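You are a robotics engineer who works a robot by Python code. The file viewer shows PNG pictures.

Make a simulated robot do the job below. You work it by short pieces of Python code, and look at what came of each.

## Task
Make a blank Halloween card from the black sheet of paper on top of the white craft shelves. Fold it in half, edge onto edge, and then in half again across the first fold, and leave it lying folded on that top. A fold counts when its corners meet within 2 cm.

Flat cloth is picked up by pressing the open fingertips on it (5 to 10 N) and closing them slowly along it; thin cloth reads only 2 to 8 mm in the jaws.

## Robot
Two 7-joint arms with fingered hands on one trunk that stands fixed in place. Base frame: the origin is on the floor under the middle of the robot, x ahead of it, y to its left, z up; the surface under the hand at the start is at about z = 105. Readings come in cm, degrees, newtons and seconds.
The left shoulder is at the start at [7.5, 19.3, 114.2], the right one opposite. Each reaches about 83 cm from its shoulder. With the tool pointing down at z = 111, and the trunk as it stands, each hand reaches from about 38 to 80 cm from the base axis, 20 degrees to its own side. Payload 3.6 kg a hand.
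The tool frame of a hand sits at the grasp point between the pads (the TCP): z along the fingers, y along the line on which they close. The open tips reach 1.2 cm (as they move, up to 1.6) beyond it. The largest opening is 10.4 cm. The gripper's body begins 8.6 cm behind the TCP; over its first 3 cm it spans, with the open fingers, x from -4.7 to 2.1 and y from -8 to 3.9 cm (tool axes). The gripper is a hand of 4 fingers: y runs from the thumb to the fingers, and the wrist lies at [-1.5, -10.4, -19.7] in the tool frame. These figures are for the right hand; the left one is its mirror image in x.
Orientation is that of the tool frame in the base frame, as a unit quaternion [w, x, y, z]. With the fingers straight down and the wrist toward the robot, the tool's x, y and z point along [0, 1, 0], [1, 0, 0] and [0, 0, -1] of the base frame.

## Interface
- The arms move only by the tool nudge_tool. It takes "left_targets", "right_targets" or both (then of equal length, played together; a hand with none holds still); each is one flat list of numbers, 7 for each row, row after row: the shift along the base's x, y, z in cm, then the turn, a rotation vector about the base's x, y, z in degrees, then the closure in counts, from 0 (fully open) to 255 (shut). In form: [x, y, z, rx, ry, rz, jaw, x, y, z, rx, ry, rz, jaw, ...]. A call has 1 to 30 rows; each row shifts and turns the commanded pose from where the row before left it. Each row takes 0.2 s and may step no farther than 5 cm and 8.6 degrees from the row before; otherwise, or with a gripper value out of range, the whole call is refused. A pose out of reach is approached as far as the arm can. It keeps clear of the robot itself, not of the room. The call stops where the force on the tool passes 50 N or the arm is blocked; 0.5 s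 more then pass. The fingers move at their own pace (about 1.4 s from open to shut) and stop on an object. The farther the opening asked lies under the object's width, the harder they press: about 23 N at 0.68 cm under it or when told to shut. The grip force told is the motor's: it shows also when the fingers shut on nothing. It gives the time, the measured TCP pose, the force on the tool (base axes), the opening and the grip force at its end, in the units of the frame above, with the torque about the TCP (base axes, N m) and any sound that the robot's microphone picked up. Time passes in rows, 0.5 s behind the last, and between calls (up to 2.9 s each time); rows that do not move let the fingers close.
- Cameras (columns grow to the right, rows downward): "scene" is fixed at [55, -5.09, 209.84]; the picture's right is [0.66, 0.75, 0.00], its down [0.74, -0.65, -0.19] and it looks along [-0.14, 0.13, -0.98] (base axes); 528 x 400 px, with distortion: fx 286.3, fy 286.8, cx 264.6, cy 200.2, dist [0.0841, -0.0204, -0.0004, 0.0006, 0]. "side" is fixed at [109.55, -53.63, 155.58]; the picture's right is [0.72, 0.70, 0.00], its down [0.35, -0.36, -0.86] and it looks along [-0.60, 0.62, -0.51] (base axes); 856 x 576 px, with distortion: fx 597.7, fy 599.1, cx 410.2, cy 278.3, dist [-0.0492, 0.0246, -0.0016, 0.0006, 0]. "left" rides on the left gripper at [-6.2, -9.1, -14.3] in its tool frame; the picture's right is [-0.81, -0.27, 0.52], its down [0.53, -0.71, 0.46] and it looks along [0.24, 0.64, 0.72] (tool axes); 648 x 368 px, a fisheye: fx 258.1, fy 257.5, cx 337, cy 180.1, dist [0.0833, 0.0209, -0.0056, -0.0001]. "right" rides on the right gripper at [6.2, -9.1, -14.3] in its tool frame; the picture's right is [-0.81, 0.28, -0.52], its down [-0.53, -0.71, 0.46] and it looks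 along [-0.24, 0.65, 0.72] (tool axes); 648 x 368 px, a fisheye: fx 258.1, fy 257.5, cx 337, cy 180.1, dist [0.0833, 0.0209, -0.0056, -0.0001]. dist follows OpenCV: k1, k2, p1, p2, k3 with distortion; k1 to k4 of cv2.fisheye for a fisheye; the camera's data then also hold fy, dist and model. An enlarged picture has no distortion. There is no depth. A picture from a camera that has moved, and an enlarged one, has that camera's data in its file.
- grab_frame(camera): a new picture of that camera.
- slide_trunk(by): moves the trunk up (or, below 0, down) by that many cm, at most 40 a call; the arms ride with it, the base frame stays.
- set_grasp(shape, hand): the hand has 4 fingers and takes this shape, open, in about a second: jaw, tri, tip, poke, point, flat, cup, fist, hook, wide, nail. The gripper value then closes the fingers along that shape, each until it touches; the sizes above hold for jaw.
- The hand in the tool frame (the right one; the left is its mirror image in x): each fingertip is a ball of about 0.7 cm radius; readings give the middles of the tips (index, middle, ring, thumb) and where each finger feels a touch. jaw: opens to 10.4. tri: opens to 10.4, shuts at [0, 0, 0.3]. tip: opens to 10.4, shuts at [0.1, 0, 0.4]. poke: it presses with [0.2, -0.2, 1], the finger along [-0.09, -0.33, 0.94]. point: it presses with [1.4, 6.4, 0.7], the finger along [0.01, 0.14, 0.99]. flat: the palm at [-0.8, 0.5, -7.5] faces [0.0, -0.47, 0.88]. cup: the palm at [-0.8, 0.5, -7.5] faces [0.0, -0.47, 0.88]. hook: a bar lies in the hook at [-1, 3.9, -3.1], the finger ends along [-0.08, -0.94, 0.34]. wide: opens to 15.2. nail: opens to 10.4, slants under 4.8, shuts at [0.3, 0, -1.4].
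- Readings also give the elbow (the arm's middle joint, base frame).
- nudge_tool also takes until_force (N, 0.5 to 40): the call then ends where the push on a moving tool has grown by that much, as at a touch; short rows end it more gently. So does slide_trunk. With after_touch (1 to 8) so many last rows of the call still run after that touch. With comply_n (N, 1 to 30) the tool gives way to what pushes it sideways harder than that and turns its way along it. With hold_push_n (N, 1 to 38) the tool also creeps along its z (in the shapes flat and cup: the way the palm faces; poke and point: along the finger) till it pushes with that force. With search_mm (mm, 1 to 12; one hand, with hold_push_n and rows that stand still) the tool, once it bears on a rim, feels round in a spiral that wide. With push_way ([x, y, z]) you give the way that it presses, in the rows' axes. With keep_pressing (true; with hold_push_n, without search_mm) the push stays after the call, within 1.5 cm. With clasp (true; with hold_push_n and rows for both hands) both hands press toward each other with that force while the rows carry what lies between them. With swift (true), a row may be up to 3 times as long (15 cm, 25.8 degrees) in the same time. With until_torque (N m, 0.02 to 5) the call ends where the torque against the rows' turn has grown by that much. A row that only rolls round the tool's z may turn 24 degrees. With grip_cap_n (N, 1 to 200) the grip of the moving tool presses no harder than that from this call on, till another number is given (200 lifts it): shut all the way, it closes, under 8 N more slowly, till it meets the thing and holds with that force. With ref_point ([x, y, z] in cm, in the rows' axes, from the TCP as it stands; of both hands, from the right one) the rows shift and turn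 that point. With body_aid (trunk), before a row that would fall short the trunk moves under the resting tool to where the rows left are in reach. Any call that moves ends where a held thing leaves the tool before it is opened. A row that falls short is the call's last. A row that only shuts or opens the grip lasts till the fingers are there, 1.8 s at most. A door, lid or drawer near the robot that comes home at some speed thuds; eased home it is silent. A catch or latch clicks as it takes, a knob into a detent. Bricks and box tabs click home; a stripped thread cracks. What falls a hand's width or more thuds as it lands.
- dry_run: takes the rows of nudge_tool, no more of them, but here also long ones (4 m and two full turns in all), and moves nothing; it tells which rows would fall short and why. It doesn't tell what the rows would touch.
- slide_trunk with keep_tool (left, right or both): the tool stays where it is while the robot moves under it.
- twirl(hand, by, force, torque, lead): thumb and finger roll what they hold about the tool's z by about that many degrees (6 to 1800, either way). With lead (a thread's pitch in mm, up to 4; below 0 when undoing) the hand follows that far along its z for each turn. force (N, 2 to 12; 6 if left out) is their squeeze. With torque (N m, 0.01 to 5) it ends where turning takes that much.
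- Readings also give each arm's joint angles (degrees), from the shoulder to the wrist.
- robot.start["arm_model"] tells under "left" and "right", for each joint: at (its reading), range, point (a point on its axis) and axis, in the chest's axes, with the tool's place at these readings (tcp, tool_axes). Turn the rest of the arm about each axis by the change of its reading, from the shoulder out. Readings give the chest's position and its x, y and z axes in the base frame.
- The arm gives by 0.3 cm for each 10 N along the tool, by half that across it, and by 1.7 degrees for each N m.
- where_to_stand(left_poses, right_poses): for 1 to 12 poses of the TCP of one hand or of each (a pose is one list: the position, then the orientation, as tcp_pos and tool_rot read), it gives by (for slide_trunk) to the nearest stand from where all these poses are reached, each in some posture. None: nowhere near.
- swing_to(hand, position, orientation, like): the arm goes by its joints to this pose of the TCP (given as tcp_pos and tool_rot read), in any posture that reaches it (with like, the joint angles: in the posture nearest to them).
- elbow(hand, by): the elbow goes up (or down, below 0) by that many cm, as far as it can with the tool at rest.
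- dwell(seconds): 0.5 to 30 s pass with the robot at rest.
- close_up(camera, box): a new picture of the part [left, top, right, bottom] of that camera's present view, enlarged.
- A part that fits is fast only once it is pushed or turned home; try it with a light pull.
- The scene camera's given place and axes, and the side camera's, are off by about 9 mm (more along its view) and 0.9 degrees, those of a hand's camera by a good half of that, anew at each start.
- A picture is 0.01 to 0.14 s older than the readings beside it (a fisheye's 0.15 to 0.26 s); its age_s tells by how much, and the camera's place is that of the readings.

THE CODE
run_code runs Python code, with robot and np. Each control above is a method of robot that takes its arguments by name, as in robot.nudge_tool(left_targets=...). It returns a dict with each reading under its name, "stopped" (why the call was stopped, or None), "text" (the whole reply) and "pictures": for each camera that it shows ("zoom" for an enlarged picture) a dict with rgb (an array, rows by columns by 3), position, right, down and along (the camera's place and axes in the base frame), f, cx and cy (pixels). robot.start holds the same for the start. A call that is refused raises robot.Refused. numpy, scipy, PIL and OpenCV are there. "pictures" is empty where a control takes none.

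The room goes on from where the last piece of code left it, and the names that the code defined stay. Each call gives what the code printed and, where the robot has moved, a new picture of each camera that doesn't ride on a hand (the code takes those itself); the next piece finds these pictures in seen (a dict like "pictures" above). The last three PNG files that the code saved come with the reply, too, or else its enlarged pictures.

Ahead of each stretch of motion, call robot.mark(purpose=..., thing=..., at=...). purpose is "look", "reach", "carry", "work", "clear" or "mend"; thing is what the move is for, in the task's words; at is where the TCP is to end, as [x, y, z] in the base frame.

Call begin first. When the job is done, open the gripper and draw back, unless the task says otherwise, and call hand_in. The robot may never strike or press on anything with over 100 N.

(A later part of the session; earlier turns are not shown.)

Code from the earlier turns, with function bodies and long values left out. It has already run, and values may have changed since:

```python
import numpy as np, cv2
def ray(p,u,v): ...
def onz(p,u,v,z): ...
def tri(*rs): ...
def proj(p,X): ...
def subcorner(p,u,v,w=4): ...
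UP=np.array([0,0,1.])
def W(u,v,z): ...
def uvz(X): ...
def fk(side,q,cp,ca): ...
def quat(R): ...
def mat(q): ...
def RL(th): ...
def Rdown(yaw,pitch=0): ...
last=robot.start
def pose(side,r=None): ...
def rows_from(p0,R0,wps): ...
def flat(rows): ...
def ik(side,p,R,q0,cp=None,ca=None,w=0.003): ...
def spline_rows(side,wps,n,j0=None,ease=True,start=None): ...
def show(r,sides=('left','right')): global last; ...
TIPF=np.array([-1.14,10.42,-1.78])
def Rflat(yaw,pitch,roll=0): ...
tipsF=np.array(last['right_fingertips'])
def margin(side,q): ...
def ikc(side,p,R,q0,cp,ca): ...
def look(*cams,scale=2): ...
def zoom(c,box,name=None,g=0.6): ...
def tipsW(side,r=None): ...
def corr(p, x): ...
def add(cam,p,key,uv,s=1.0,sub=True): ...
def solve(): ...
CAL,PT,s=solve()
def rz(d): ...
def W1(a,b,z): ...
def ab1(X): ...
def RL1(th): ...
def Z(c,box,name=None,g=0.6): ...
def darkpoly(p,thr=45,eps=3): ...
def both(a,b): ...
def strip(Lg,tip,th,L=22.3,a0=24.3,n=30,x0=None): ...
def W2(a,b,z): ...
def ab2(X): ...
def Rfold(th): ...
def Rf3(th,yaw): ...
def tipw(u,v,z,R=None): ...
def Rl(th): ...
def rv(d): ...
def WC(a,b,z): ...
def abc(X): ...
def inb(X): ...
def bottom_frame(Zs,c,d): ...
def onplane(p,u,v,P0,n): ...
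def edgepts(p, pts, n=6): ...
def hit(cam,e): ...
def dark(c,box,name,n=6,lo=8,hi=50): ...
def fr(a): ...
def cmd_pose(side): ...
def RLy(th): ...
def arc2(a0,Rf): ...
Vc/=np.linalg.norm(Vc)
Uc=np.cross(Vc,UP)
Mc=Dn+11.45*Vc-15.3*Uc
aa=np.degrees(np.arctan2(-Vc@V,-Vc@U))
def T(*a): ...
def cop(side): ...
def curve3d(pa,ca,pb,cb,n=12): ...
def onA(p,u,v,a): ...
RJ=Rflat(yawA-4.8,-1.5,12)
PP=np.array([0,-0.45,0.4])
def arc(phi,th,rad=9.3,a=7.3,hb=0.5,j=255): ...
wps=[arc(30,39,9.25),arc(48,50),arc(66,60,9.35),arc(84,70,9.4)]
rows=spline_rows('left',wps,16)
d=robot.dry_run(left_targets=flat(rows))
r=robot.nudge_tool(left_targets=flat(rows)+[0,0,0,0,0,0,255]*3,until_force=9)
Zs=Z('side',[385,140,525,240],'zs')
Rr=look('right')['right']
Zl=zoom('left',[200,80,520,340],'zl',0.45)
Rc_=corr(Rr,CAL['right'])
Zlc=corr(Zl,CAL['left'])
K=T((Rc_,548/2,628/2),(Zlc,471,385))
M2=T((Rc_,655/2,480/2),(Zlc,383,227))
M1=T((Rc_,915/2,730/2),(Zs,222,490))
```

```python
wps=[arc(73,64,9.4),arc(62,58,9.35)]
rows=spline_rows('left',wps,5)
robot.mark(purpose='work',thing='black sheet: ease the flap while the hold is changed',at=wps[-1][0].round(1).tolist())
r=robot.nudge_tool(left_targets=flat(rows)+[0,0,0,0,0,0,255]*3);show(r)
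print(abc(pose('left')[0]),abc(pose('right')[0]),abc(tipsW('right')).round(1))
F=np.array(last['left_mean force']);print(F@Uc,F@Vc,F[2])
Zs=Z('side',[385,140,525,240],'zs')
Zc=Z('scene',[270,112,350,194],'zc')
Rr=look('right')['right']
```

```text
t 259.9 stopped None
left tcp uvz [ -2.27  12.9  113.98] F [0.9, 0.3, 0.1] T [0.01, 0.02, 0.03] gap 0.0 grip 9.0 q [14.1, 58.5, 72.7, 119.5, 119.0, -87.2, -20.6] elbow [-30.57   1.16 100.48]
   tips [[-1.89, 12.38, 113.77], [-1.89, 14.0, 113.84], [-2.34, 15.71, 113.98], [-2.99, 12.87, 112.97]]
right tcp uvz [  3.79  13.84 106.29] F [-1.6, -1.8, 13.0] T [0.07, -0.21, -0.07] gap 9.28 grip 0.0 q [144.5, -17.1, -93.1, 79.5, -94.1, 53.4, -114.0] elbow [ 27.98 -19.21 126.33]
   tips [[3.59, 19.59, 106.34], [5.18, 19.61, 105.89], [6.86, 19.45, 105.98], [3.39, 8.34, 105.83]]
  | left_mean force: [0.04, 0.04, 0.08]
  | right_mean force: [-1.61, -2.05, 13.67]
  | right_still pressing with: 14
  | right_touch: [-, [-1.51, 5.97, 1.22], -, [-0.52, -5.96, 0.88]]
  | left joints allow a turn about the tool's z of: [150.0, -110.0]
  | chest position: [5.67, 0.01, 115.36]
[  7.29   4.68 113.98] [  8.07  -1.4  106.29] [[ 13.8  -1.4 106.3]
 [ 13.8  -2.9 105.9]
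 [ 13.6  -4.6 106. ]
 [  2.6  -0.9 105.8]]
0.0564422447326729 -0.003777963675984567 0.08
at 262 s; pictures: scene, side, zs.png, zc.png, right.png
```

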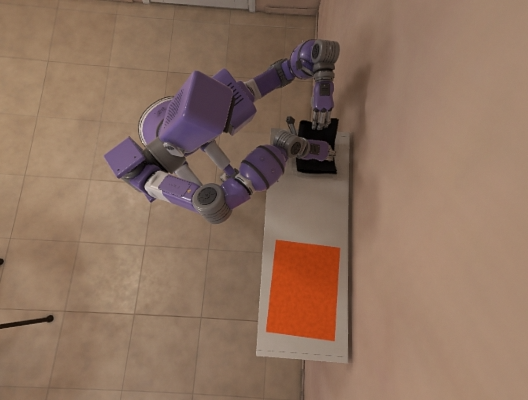

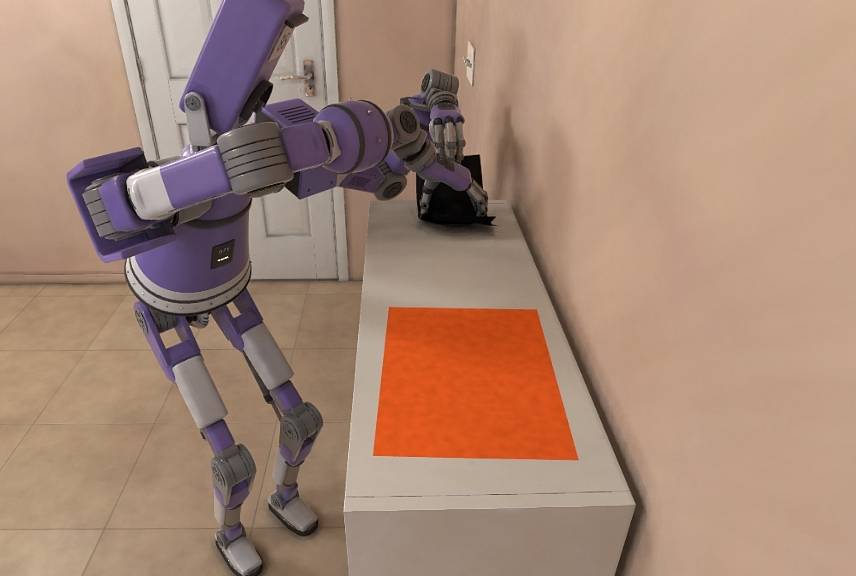

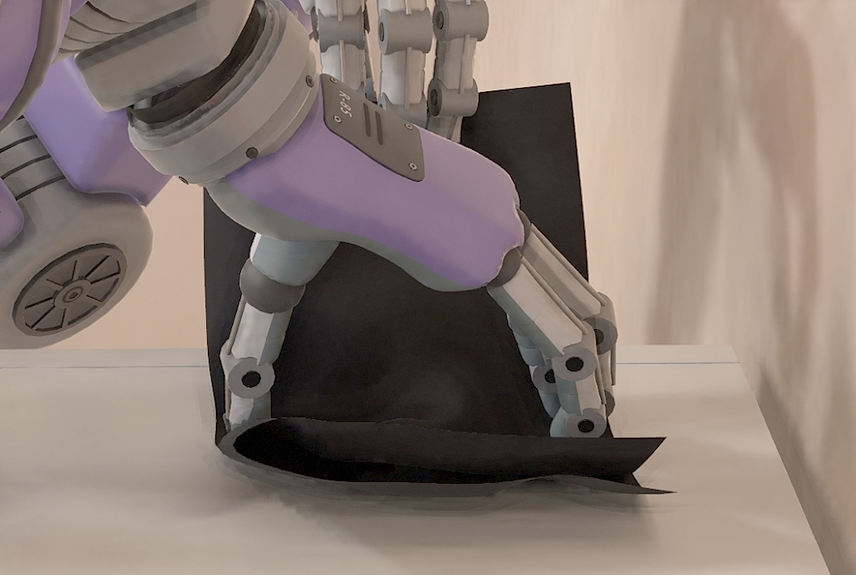

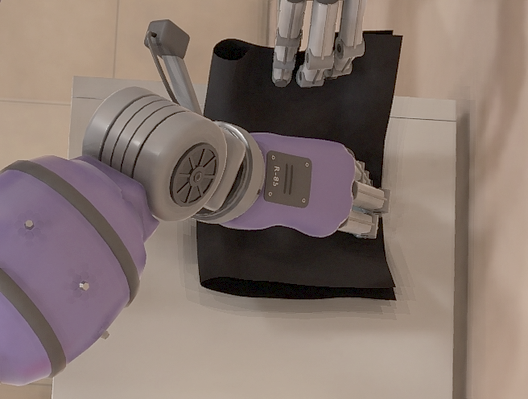

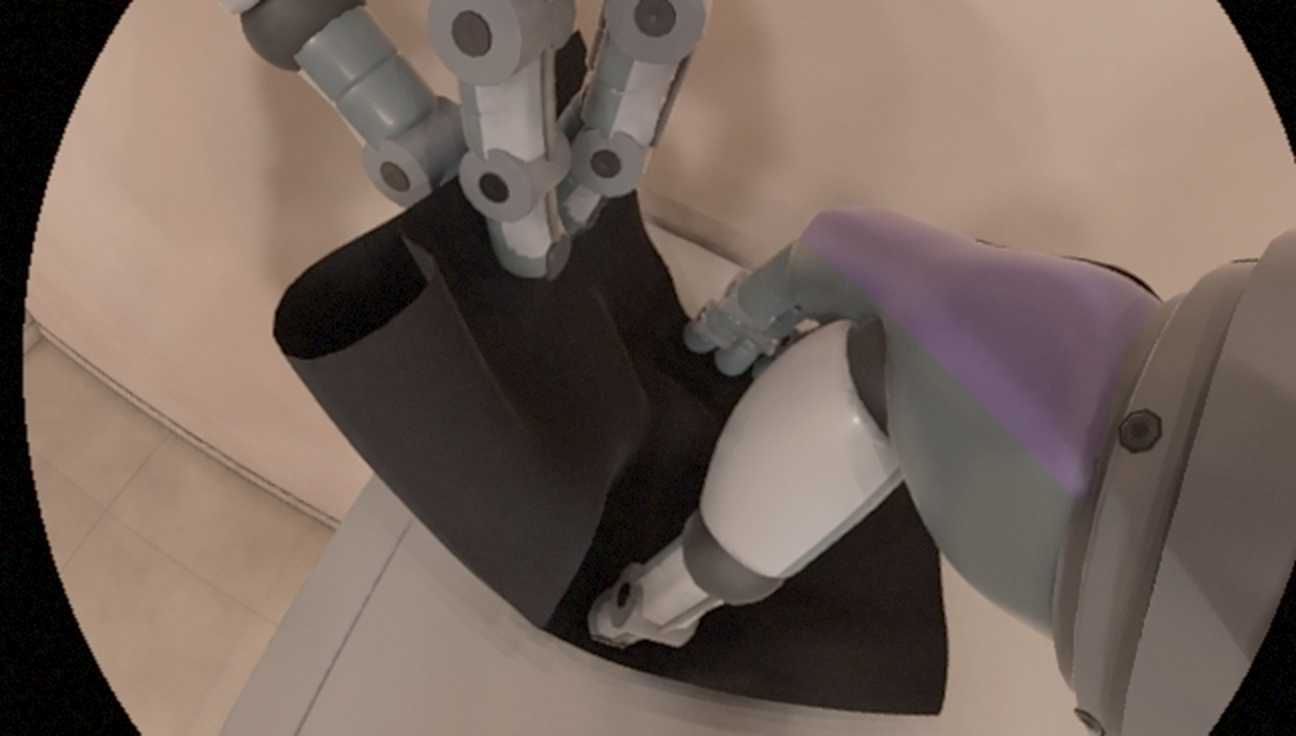

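```python
Rc_=corr(Rr,CAL['right'])
print('M1',T((Zs,235,450),(Zc,201,283)),T((Zs,235,450),(Rc_,940/2,713/2)))
pr,Rr_=pose('right');pc,_=cmd_pose('right');print(abc(pr),abc(pc))
RF=Rflat(60,10,14)
hov=WC(2.4,-7.0,112.3)-RF@TIPF;print(abc(hov),abc(tipsF@RF.T+hov).round(1))
wps=[(pc+3.2*UP-0.6*Vc,RJ,8),(WC(3.5,-3.0,111.6),Rflat(48,2,13),4),(hov,RF,0)]
rows=spline_rows('right',wps,11,j0=8,start=(pc,RJ))
d=robot.dry_run(right_targets=flat(rows));print(d['text'][:300])
if d['text'].startswith('every row'):
    robot.mark(purpose='reach',thing='black sheet: hold the base at its right end',at=(hov-6.5*UP).round(1).tolist())
    r=robot.nudge_tool(right_targets=flat(rows),until_force=None) if False else robot.nudge_tool(right_targets=flat(rows));show(r,('right',))
    r=robot.set_grasp(shape='flat',hand='right');show(r)
    print(abc(pose('left')[0]),abc(pose('right')[0]),abc(tipsW('right')).round(1))
    Zs=Z('side',[385,140,525,240],'zs')
    Zc=Z('scene',[270,112,350,194],'zc')
    Rr=look('right')['right']
```

```text
M1 ([1.0, -9.7, 108.6], [0.02, 0.02]) ([0.9, -10.0, 108.7], [0.03, 0.03])
[  8.07  -1.4  106.29] [  8.1   -1.34 105.43]
[ -8.18  -7.98 112.63] [[  1.   -5.2 113.5]
 [  2.4  -7.  112.3]
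 [  1.9  -9.2 112.3]
 [ -3.2  -3.1 117.1]]
every row is in reach
right fingertips at the last pose, as now bent (base frame): [[34.6, 22.0, 111.6], [36.1, 21.2, 111.1], [37.6, 20.4, 111.0], [30.0, 11.9, 113.4]]
t 267.6 stopped None
right tcp uvz [ 11.03  -2.22 112.78] F [-0.5, 0.1, -0.1] T [-0.01, -0.02, -0.01] gap 10.32 grip 0.0 q [144.4, 8.7, -79.9, 101.5, -69.6, 67.8, -139.0] elbow [ 38.84 -27.89 127.87]
   tips [[8.94, 2.72, 111.67], [10.48, 3.48, 111.14], [12.18, 4.06, 111.14], [12.58, -7.88, 113.56]]
  | right joints allow a turn about the tool's z of: [40.0, -30.0]
  | chest position: [5.72, 0.12, 115.33]
t 268.5 stopped None
left tcp uvz [ -2.16  13.08 114.01] F [0.4, 0.2, -0.4] T [-0.02, 0.02, -0.02] gap 0.0 grip 8.9 q [14.1, 58.5, 72.7, 119.5, 119.0, -87.2, -20.6] elbow [-30.57   1.16 100.48]
   tips [[-1.78, 12.56, 113.8], [-1.79, 14.18, 113.87], [-2.24, 15.89, 114.01], [-2.89, 13.04, 113.0]]
right tcp uvz [ 11.    -2.2  112.78] F [0.1, 0.1, 0.4] T [0.02, -0.01, -0.03] gap 0.0 grip 0.0 q [144.4, 8.6, -80.0, 101.4, -69.6, 67.9, -139.0] elbow [ 39.12 -27.64 127.7 ]
   tips [[7.95, 6.99, 113.55], [9.56, 8.28, 112.45], [11.99, 7.94, 112.47], [6.2, 2.83, 117.34]]
  | chest position: [5.72, 0.12, 115.33]
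[  7.47   4.57 114.01] [ -8.16  -8.18 112.78] [[  1.1  -5.4 113.6]
 [  2.4  -7.  112.5]
 [  2.   -9.4 112.5]
 [ -3.   -3.5 117.3]]
at 268 s; pictures: scene, side, zs.png, zc.png, right.png
```

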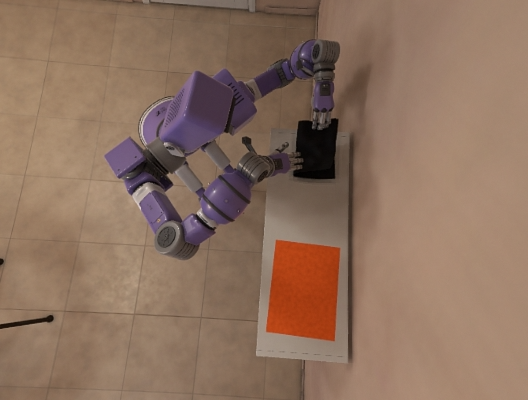

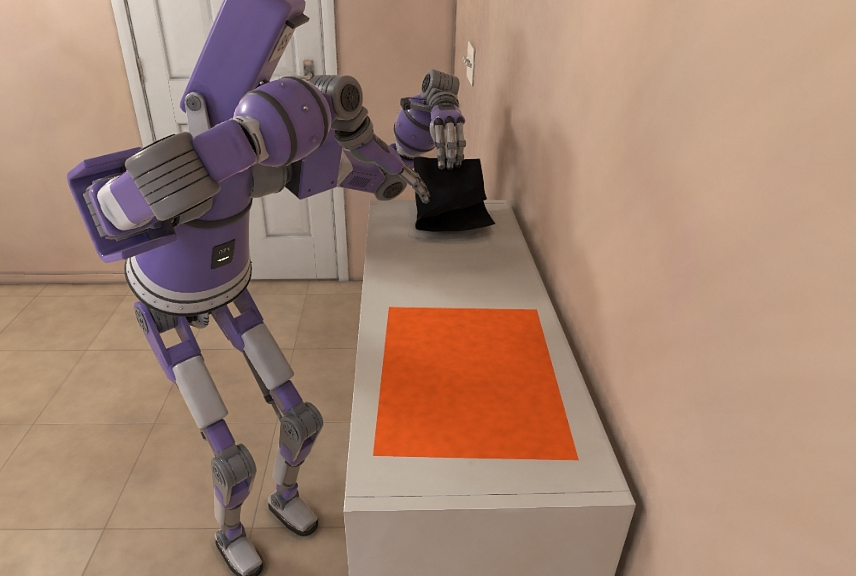

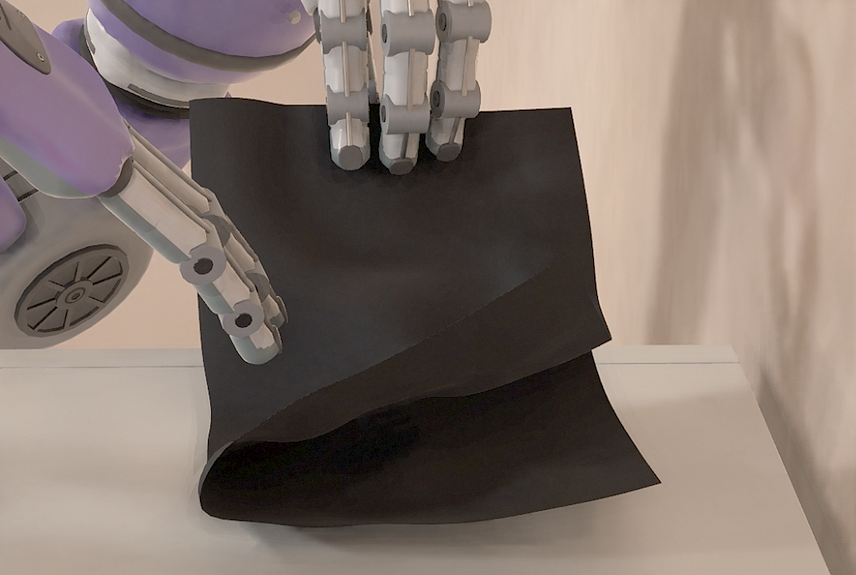

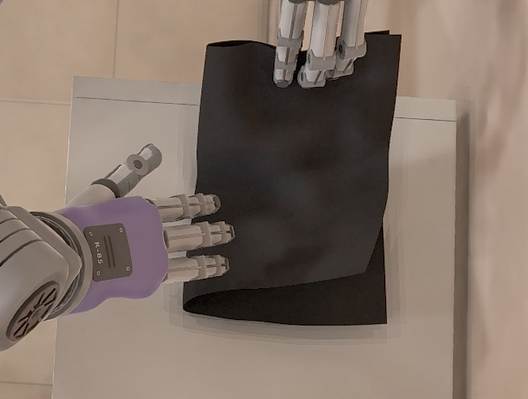

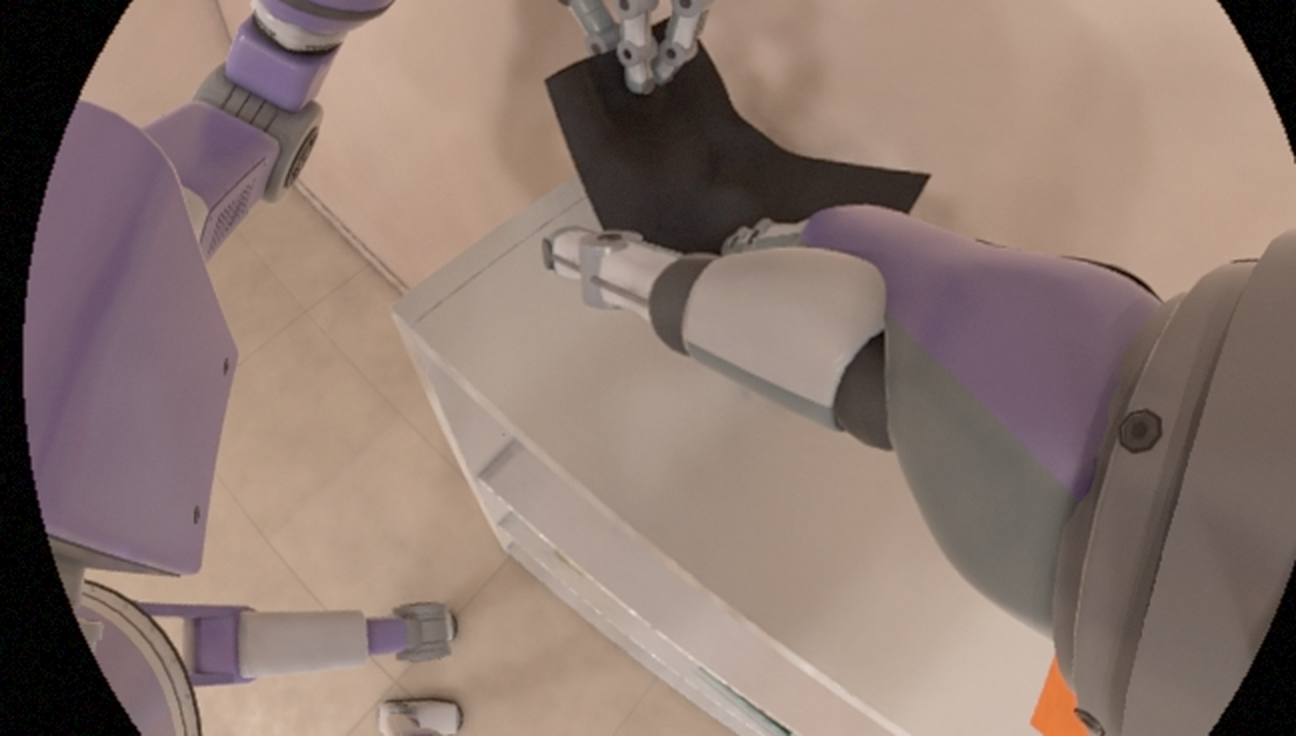

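```python
Rc_=corr(Rr,CAL['right'])
print('A',T((Zs,610,340),(Zc,365,273)),T((Zs,610,340),(Rc_,930/2,175/2)))
print('D',T((Zs,661,483),(Zc,386,323)))
print('M1',T((Zs,200,500),(Zc,183,308)))
print('M2',T((Zs,190,100),(Zc,206,45)),T((Zs,190,100),(Rc_,546/2,80/2)))
print('B',T((Zs,571,108),(Zc,401,35)))
Zl=zoom('left',[200,80,520,340],'zl',0.45)
Zs2=Z('side',[405,180,505,245],'zs2',0.4)
Zr=zoom('right',[250,0,480,150],'zr',0.45)
```

```text
A ([12.8, -10.0, 112.1], [0.44, 0.44]) ([13.2, -11.6, 113.7], [0.91, 0.91])
D ([14.6, -12.6, 108.2], [0.0, 0.0])
M1 ([-0.3, -11.3, 107.6], [0.04, 0.04])
M2 ([1.0, 5.9, 115.2], [0.0, 0.0]) ([1.0, 5.5, 115.4], [0.07, 0.07])
B ([15.2, 7.2, 114.0], [0.02, 0.02])
at 268 s; pictures: zl.png, zs2.png, zr.png
```

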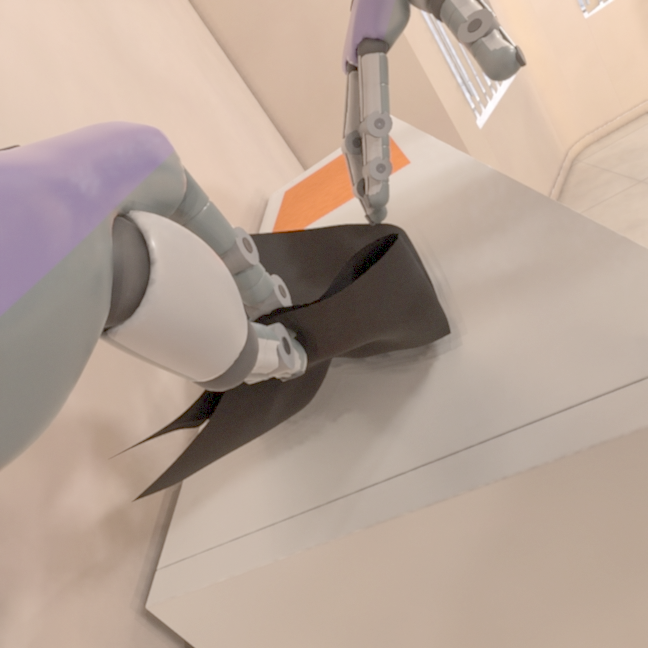

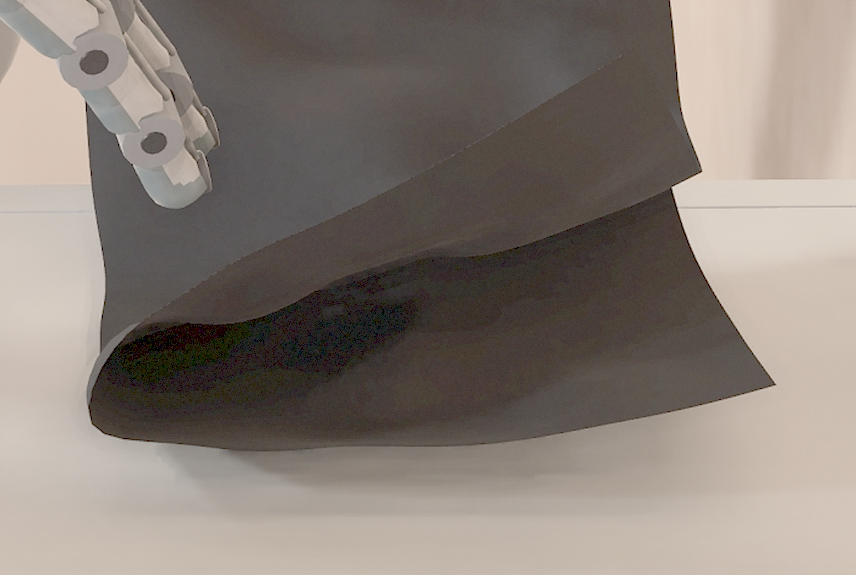

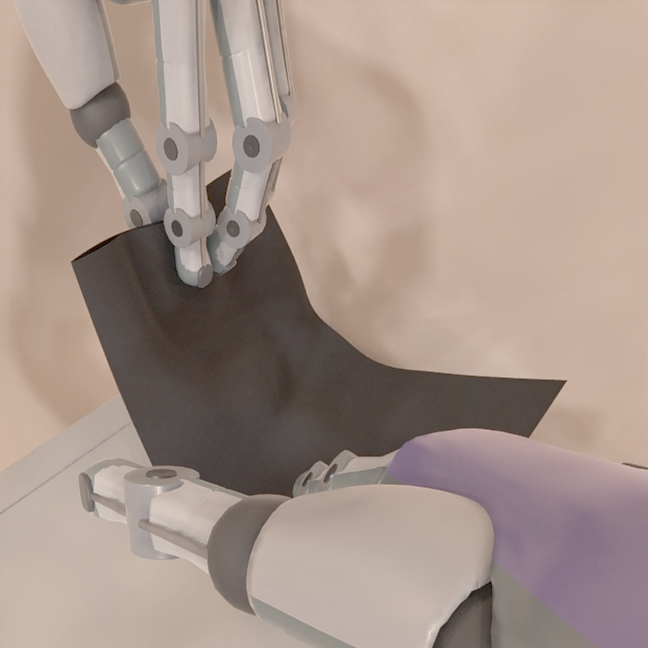

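```python
Zlc=corr(Zl,CAL['left']);Zrc=corr(Zr,CAL['right'])
print('A',T((Zs,551,265),(Zc,365,273)),T((Zs,551,265),(Zrc,566,380)))
print('K',abc(onz(Zlc,450,333,105.2)),T((Zlc,450,333),(Zc,196,170)),T((Zlc,450,333),(Zs,211,412)))
for yaw in (50,60):
  for pit in (4,-2,-8):
    R=Rflat(yaw,pit,14);pt=WC(2.6,-7.6,105.7)-R@TIPF
    try:
        rows=spline_rows('right',[(pt,R,0)],8)
        d=robot.dry_run(right_targets=flat(rows));print(yaw,pit,abc(tipsF@R.T+pt).round(1).tolist(),d['text'][:200].split('\n')[0])
    except Exception as e: print(yaw,pit,e)
```

```text
A ([11.3, -10.9, 115.3], [0.34, 0.34]) ([11.0, -11.1, 115.6], [0.32, 0.32])
K [  1.14  -1.08 105.2 ] ([1.1, 0.1, 106.1], [0.02, 0.02]) ([1.2, -0.3, 105.8], [0.02, 0.02])
50 4 [[1.5, -5.5, 106.8], [2.6, -7.6, 105.7], [1.7, -9.7, 105.6], [-2.6, -2.6, 110.0]] every row is in reach
50 -2 [[1.5, -5.5, 106.7], [2.6, -7.6, 105.7], [1.7, -9.7, 105.5], [-2.9, -2.5, 109.5]] every row is in reach
50 -8 [[1.4, -5.5, 106.5], [2.6, -7.6, 105.7], [1.6, -9.6, 105.4], [-3.1, -2.4, 108.9]] every row is in reach
60 4 [[1.2, -5.8, 106.8], [2.6, -7.6, 105.7], [2.1, -9.8, 105.6], [-3.4, -3.6, 110.0]] every row is in reach
60 -2 [[1.1, -5.7, 106.7], [2.6, -7.6, 105.7], [2.0, -9.8, 105.5], [-3.7, -3.5, 109.5]] every row is in reach
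60 -8 [[1.1, -5.7, 106.5], [2.6, -7.6, 105.7], [2.0, -9.8, 105.4], [-3.9, -3.5, 108.9]] every row is in reach
at 268 s; pictures: scene, side
```

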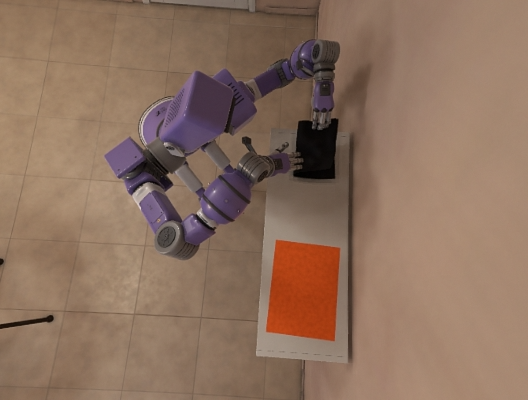

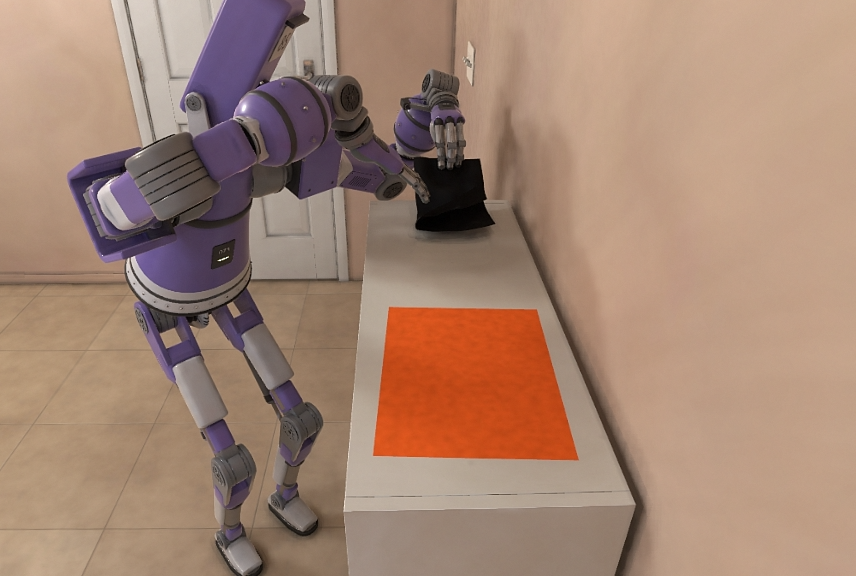

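```python
RF=Rflat(62,-6,12)
wR=[(WC(2.2,-7.7,109.8)-Rflat(61,0,13)@TIPF,Rflat(61,0,13),0),(WC(2.8,-8.0,105.9)-RF@TIPF,RF,0)]
print(abc(tipsF@RF.T+wR[-1][0]).round(1))
rowsR=spline_rows('right',wR,10)
wL=[arc(68,61,9.3,a=7.3,hb=-0.3)]
rowsL=spline_rows('left',wL,10)
d=robot.dry_run(right_targets=flat(rowsR),left_targets=flat(rowsL));print(d['text'][:300])
robot.mark(purpose='work',thing='black sheet: hold the base at its right end',at=wR[-1][0].round(1).tolist())
r=robot.nudge_tool(right_targets=flat(rowsR),left_targets=flat(rowsL),until_force=12);show(r)
r=robot.nudge_tool(right_targets=[0,0,0,0,0,0,0]*6,hold_push_n=16,keep_pressing=True);show(r)
print(abc(pose('left')[0]),abc(pose('right')[0]),abc(tipsW('right')).round(1),abc(cop('right')))
Zs=Z('side',[385,140,525,240],'zs')
Zc=Z('scene',[270,112,350,194],'zc')
Zl=zoom('left',[200,80,520,340],'zl',0.45)
```

```text
[[  1.2  -6.2 106.7]
 [  2.8  -8.  105.9]
 [  2.3 -10.2 105.7]
 [ -3.8  -4.  109.1]]
every row is in reach
left fingertips at the last pose, as now bent (base frame): [[34.2, 34.9, 114.2], [35.4, 36.1, 114.2], [36.2, 37.7, 114.4], [33.8, 36.0, 113.5]]
right fingertips at the last pose, as now bent (base frame): [[37.3, 25.2, 106.5], [39.5, 25.2, 105.7], [41.1, 23.3, 105.5], [32.6, 2
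t 273.2 stopped None
left tcp uvz [ -0.78  12.82 114.33] F [0.0, 0.6, 0.2] T [0.01, 0.04, 0.01] gap 0.0 grip 8.3 q [13.7, 62.7, 70.4, 119.9, 118.0, -85.6, -17.7] elbow [-30.45   2.19 102.66]
   tips [[-0.41, 12.3, 114.11], [-0.41, 13.92, 114.16], [-0.85, 15.63, 114.29], [-1.56, 12.77, 113.36]]
right tcp uvz [ 11.2   -1.59 103.31] F [0.5, 0.0, 1.6] T [0.14, -0.06, 0.0] gap 0.0 grip 0.0 q [136.4, 15.8, -90.7, 121.8, -102.7, 48.9, -120.5] elbow [ 42.24 -29.97 122.82]
   tips [[8.45, 7.08, 106.61], [10.1, 8.8, 106.13], [12.56, 8.53, 106.0], [7.1, 2.75, 109.29]]
  | left joints allow a turn about the tool's z of: [150.0, -110.0]
  | right joints allow a turn about the tool's z of: [160.0, -30.0]
  | chest position: [5.75, 0.08, 115.19]
t 275.1 stopped None
left tcp uvz [ -0.69  12.83 114.32] F [-1.0, -0.2, 0.1] T [-0.02, 0.02, 0.02] gap 0.0 grip 9.0 q [13.7, 62.7, 70.4, 120.0, 118.1, -85.5, -17.5] elbow [-30.45   2.19 102.66]
   tips [[-0.33, 12.31, 114.1], [-0.26, 13.99, 114.01], [-0.76, 15.64, 114.28], [-1.47, 12.78, 113.35]]
right tcp uvz [ 11.13  -2.08 102.14] F [2.8, -0.3, 12.5] T [0.94, -0.79, -0.27] gap 0.0 grip 0.0 q [134.7, 16.9, -91.6, 125.2, -109.8, 48.4, -116.0] elbow [ 43.01 -30.09 121.79]
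   tips [[8.44, 6.44, 105.83], [10.1, 8.32, 105.59], [12.48, 8.15, 105.59], [7.07, 2.01, 108.31]]
  | left_mean force: [-0.46, -0.09, -0.09]
  | right_mean force: [1.32, 0.2, 6.93]
  | right_still pressing with: 16
  | right_touch: [-, -, [-3.37, 9.91, -2.09], -]
  | right joints allow a turn about the tool's z of: [340.0, -30.0]
  | chest position: [5.72, 0.05, 115.2]
[  7.18   3.11 114.32] [ -8.04  -8.32 102.14] [[  0.6  -5.9 105.8]
 [  2.4  -7.6 105.6]
 [  2.2  -9.9 105.6]
 [ -3.8  -4.4 108.3]] [  2.15  -8.66 105.05]
at 276 s; pictures: scene, side, zs.png, zc.png, zl.png
```

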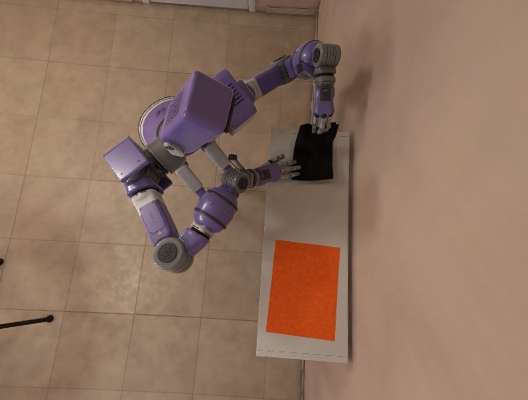

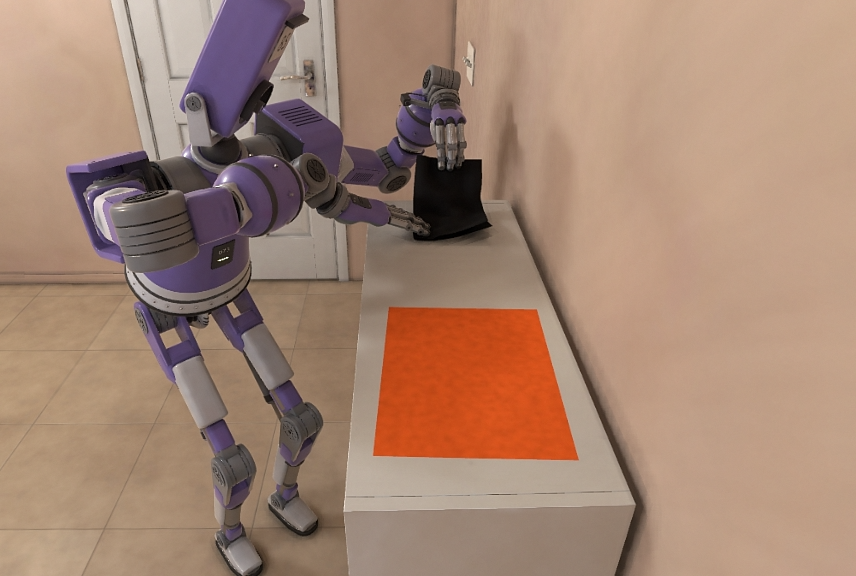

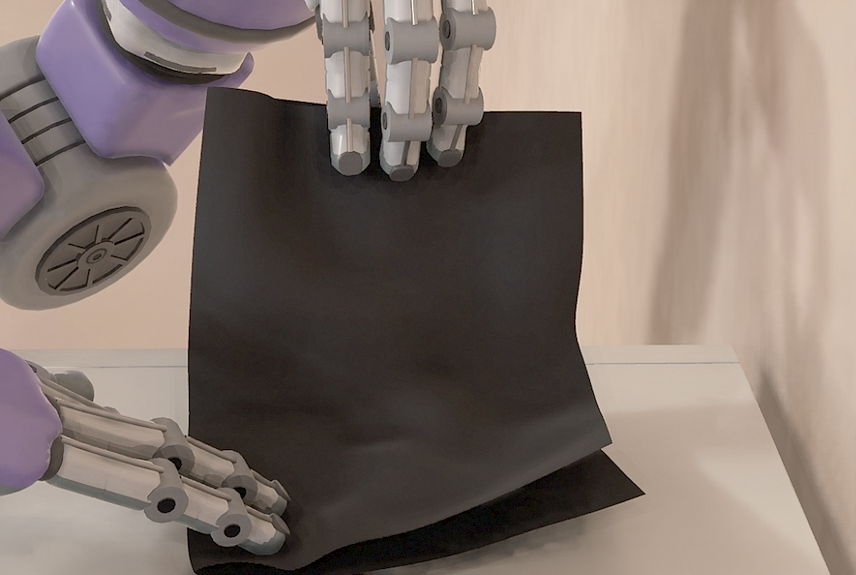

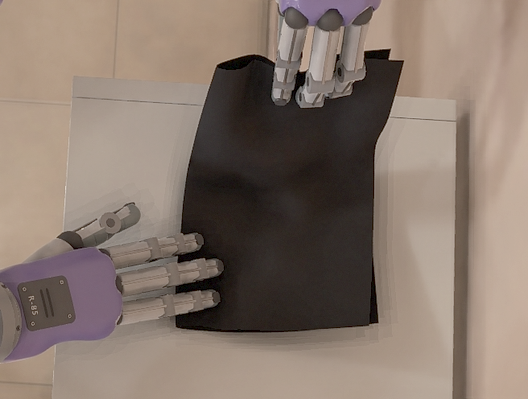

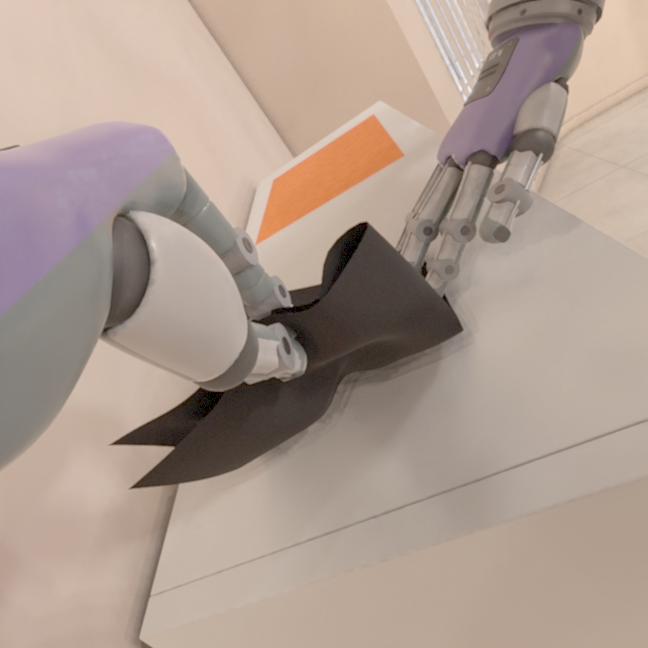

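```python
Zlc=corr(Zl,CAL['left'])
Zs2=Z('side',[395,195,505,255],'zs2',0.45)
Zr=zoom('right',[230,0,480,170],'zr',0.45);Zrc=corr(Zr,CAL['right'])
print('A',T((Zs,611,443),(Zc,370,325)))
print('D',T((Zs,645,493),(Zc,378,322)))
print('M1',abc(onz(Zc,176,328,105.3)))
print('M2',T((Zs,208,88),(Zc,217,65)),T((Zs,208,88),(Zlc,364,223)))
print('B',T((Zs,581,112),(Zc,404,60)),T((Zs,581,112),(Zlc,111,444)))
print('C',T((Zc,390,49),(Zlc,131,488)))
print('K',abc(onz(Zlc,463,328,105.2)))
for q in [(176,300),(181,225),(184,195),(190,165),(197,135)]: print(q,abc(onz(Zc,*q,105.4)).round(1))
```

```text
A ([12.9, -13.2, 110.0], [0.14, 0.14])
D ([14.2, -12.4, 107.8], [0.01, 0.01])
M1 [ -0.57 -12.23 105.3 ]
M2 ([1.5, 3.9, 116.3], [0.09, 0.09]) ([1.4, 3.8, 116.4], [0.01, 0.01])
B ([15.1, 5.0, 114.7], [0.05, 0.05]) ([15.1, 5.1, 114.6], [0.05, 0.05])
C ([14.6, 6.5, 113.2], [0.03, 0.03])
K [  0.11  -2.05 105.2 ]
(176, 300) [ -0.5 -10.1 105.4]
(181, 225) [ -0.1  -4.1 105.4]
(184, 195) [  0.2  -1.7 105.4]
(190, 165) [  0.7   0.7 105.4]
(197, 135) [  1.3   3.2 105.4]
at 276 s; pictures: zs2.png, zr.png
```

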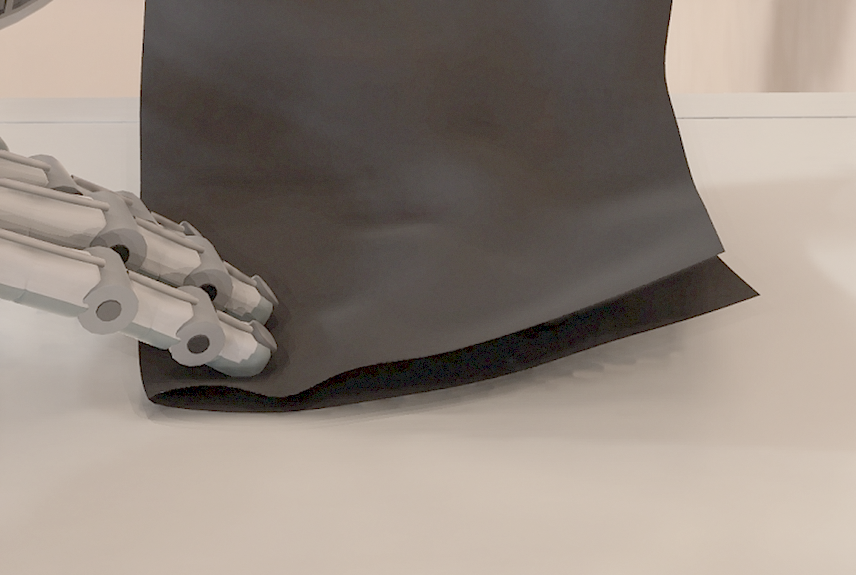

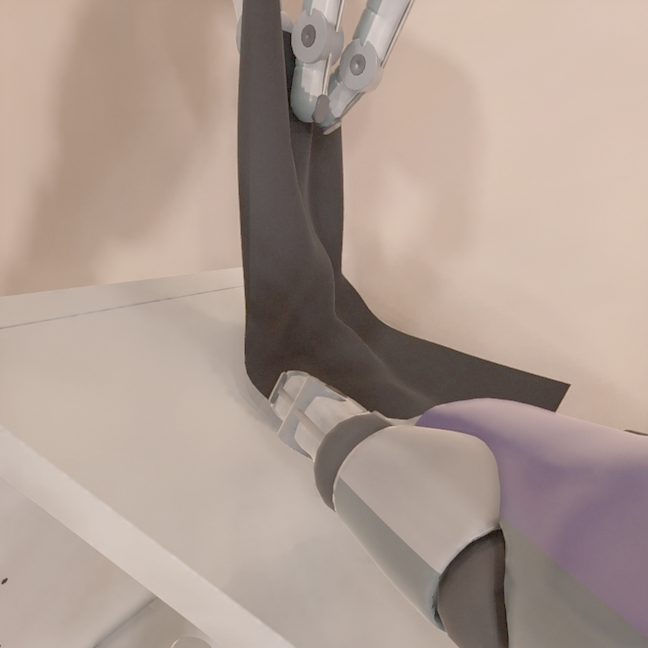

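```python
print('K',T((Zlc,463,328),(Zrc,246,372)))
Mc_old,Uc_old,Vc_old,aa_old=Mc.copy(),Uc.copy(),Vc.copy(),aa
Mc=WC(0.25,-0.8,0);Uc=rz(-4.2)@Uc;Vc=rz(-4.2)@Vc;aa=aa-4.2
pl,Rl=pose('left');print(abc(pl+Rl@PP),abc(tipsW('right')).round(1))
wps=[arc(85,78,9.4,6.7,0),arc(108,98,9.35,6.75,0),arc(130,116,9.3,6.8,0),arc(150,130,9.25,6.85,0)]
print([abc(w[0]).round(1).tolist() for w in wps])
rows=spline_rows('left',wps,18)
land=[(WC(6.9,-9.3,106.9)-RLy(139)@PP,RLy(139),255)]
rows2=spline_rows('left',land,4,start=wps[-1][:2])
d=robot.dry_run(left_targets=flat(rows+rows2));print(d['text'][:600])
```

```text
K ([0.3, -1.0, 106.3], [0.16, 0.16])
[  6.61   4.6  113.75] [[  0.7  -5.  105.8]
 [  2.6  -6.6 105.6]
 [  2.6  -9.  105.6]
 [ -3.8  -3.9 108.3]]
[[6.7, 0.5, 115.0], [6.8, -3.4, 114.4], [6.8, -6.6, 112.5], [6.8, -8.6, 109.8]]
every row is in reach
left fingertips at the last pose, as now bent (base frame): [[44.0, 25.3, 106.5], [45.3, 26.5, 106.4], [46.6, 27.5, 106.9], [43.8, 26.4, 107.4]]
at 276 s; pictures: scene, side
```

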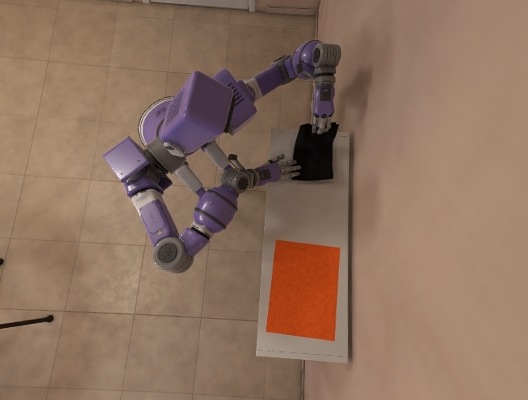

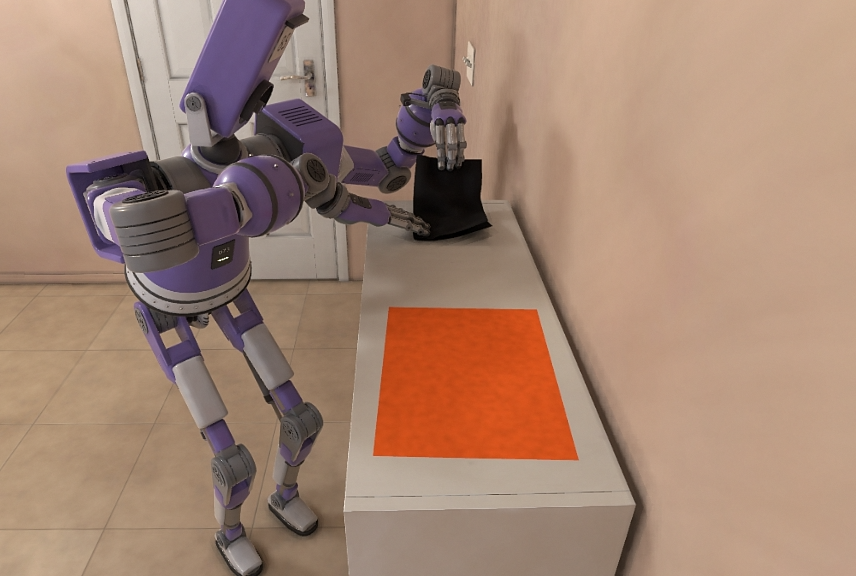

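```python
robot.mark(purpose='work',thing='black sheet: second fold',at=land[-1][0].round(1).tolist())
r=robot.nudge_tool(left_targets=flat(rows)+[0,0,0,0,0,0,255]*2,until_force=10);show(r)
print(abc(pose('left')[0]),abc(tipsW('left')).round(1),abc(tipsW('right')).round(1),abc(cop('right')))
Zs=Z('side',[390,165,520,255],'zs',0.5)
Zc=Z('scene',[270,122,350,194],'zc',0.5)
Zr=zoom('right',[230,0,480,170],'zr',0.45);Zrc=corr(Zr,CAL['right'])
```

```text
t 282.6 stopped None
left tcp uvz [ 12.35  12.27 109.99] F [1.4, 0.3, 2.4] T [0.07, 0.02, -0.1] gap 0.0 grip 8.8 q [-9.4, 134.4, 50.6, 96.3, 122.4, -91.1, -7.6] elbow [-11.54   8.84 131.13]
   tips [[12.24, 11.75, 109.58], [12.3, 13.43, 109.45], [12.59, 14.98, 109.9], [11.23, 12.39, 110.38]]
right tcp uvz [ 11.09  -2.27 102.47] F [0.0, -3.4, 18.3] T [1.47, -1.21, -0.09] gap 9.61 grip 0.1 q [134.2, 17.7, -91.5, 126.7, -112.6, 48.0, -114.6] elbow [ 43.01 -30.78 121.81]
   tips [[8.3, 6.26, 106.64], [9.98, 7.78, 105.7], [12.45, 7.61, 105.66], [7.03, 1.63, 108.77]]
  | left_mean force: [1.3, 0.42, 1.43]
  | right_mean force: [0.12, -3.03, 17.8]
  | right_still pressing with: 16
  | right_touch: [-, [-1.15, 10.28, -1.13], -, -]
  | left joints allow a turn about the tool's z of: [60.0, -80.0]
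  | chest position: [5.79, -0.13, 115.28]
[  6.67  -8.66 109.99] [[  6.1  -8.6 109.6]
 [  7.8  -8.5 109.4]
 [  9.4  -8.8 109.9]
 [  6.7  -7.5 110.4]] [[  0.5  -4.9 106.6]
 [  2.1  -6.5 105.7]
 [  2.   -9.  105.7]
 [ -4.2  -3.8 108.8]] [  2.1   -7.34 105.05]
at 283 s; pictures: scene, side, zs.png, zc.png, zr.png
```

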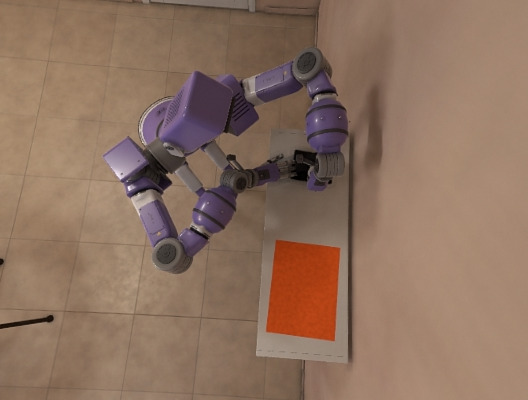

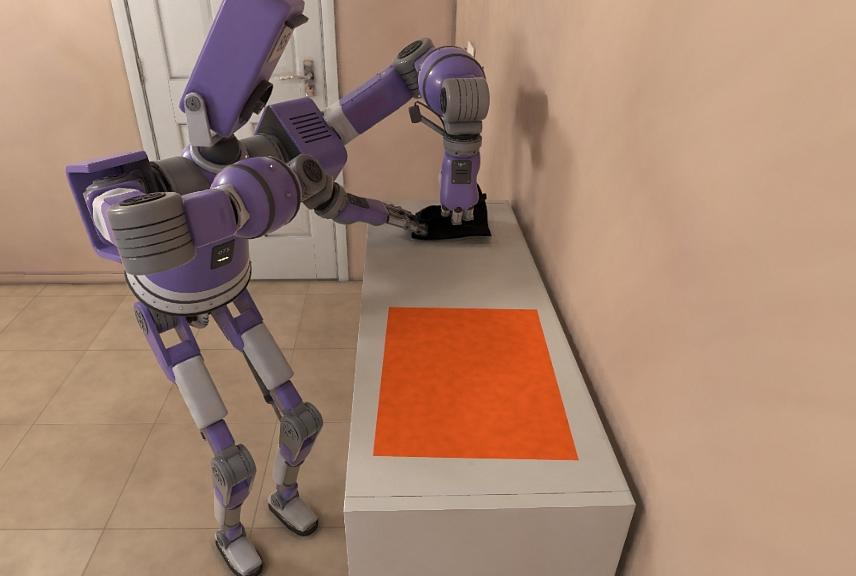

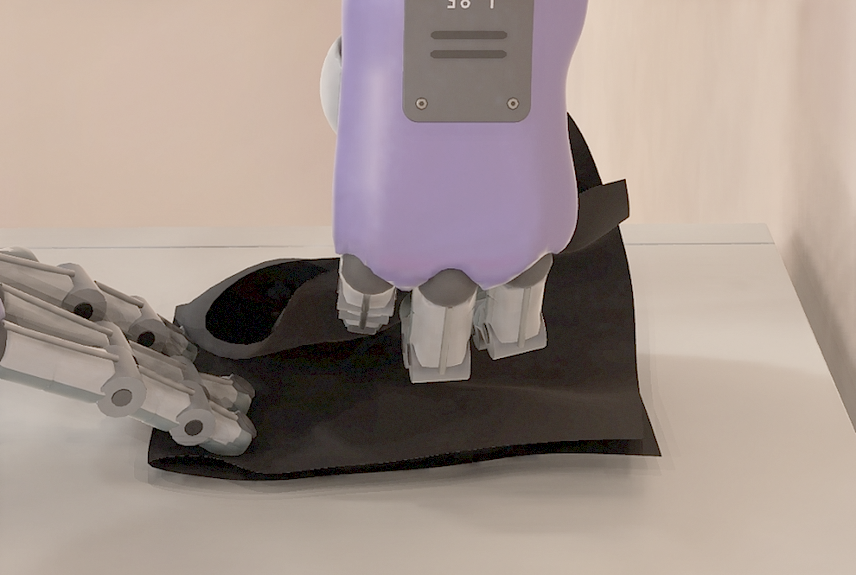

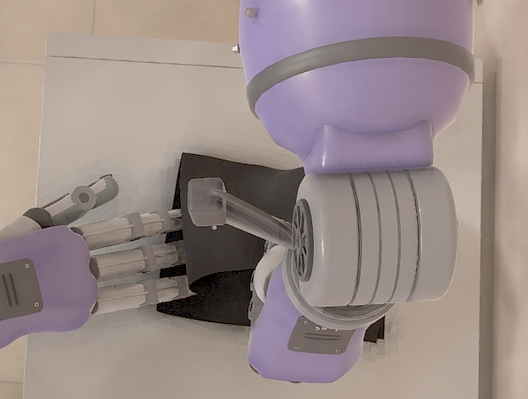

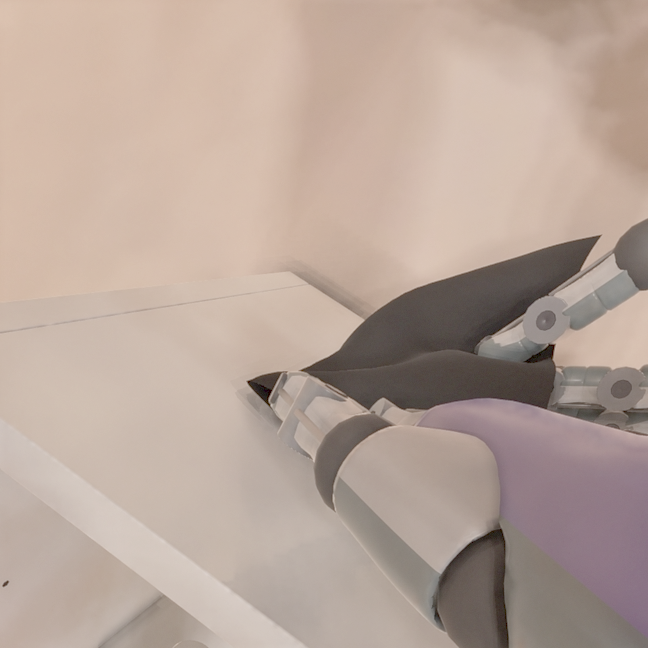

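```python
print('K',T((Zs,176,308),(Zc,182,153)),T((Zs,176,308),(Zrc,247,381)))
print('M1',T((Zs,148,461),(Zc,157,309)))
print('M2',T((Zs,205,320),(Zc,190,283)))
print('A',T((Zs,643,440),(Zc,377,342)),'D',T((Zs,661,456),(Zc,384,338)))
print('B',T((Zs,626,180),(Zrc,555,345)))
Zl=zoom('left',[170,80,520,368],'zl',0.45);Zlc=corr(Zl,CAL['left'])
L=look('left')['left']
```

```text
K ([0.6, 0.0, 105.7], [0.01, 0.01]) ([0.5, -0.4, 106.0], [0.07, 0.07])
M1 ([-0.5, -11.0, 105.7], [0.03, 0.03])
M2 ([1.2, -10.3, 109.9], [0.06, 0.06])
A ([13.8, -12.5, 107.1], [0.05, 0.05]) D ([14.4, -12.0, 106.3], [0.03, 0.03])
B ([13.1, -9.3, 112.4], [1.34, 1.34])
at 283 s; pictures: zl.png, left.png
```

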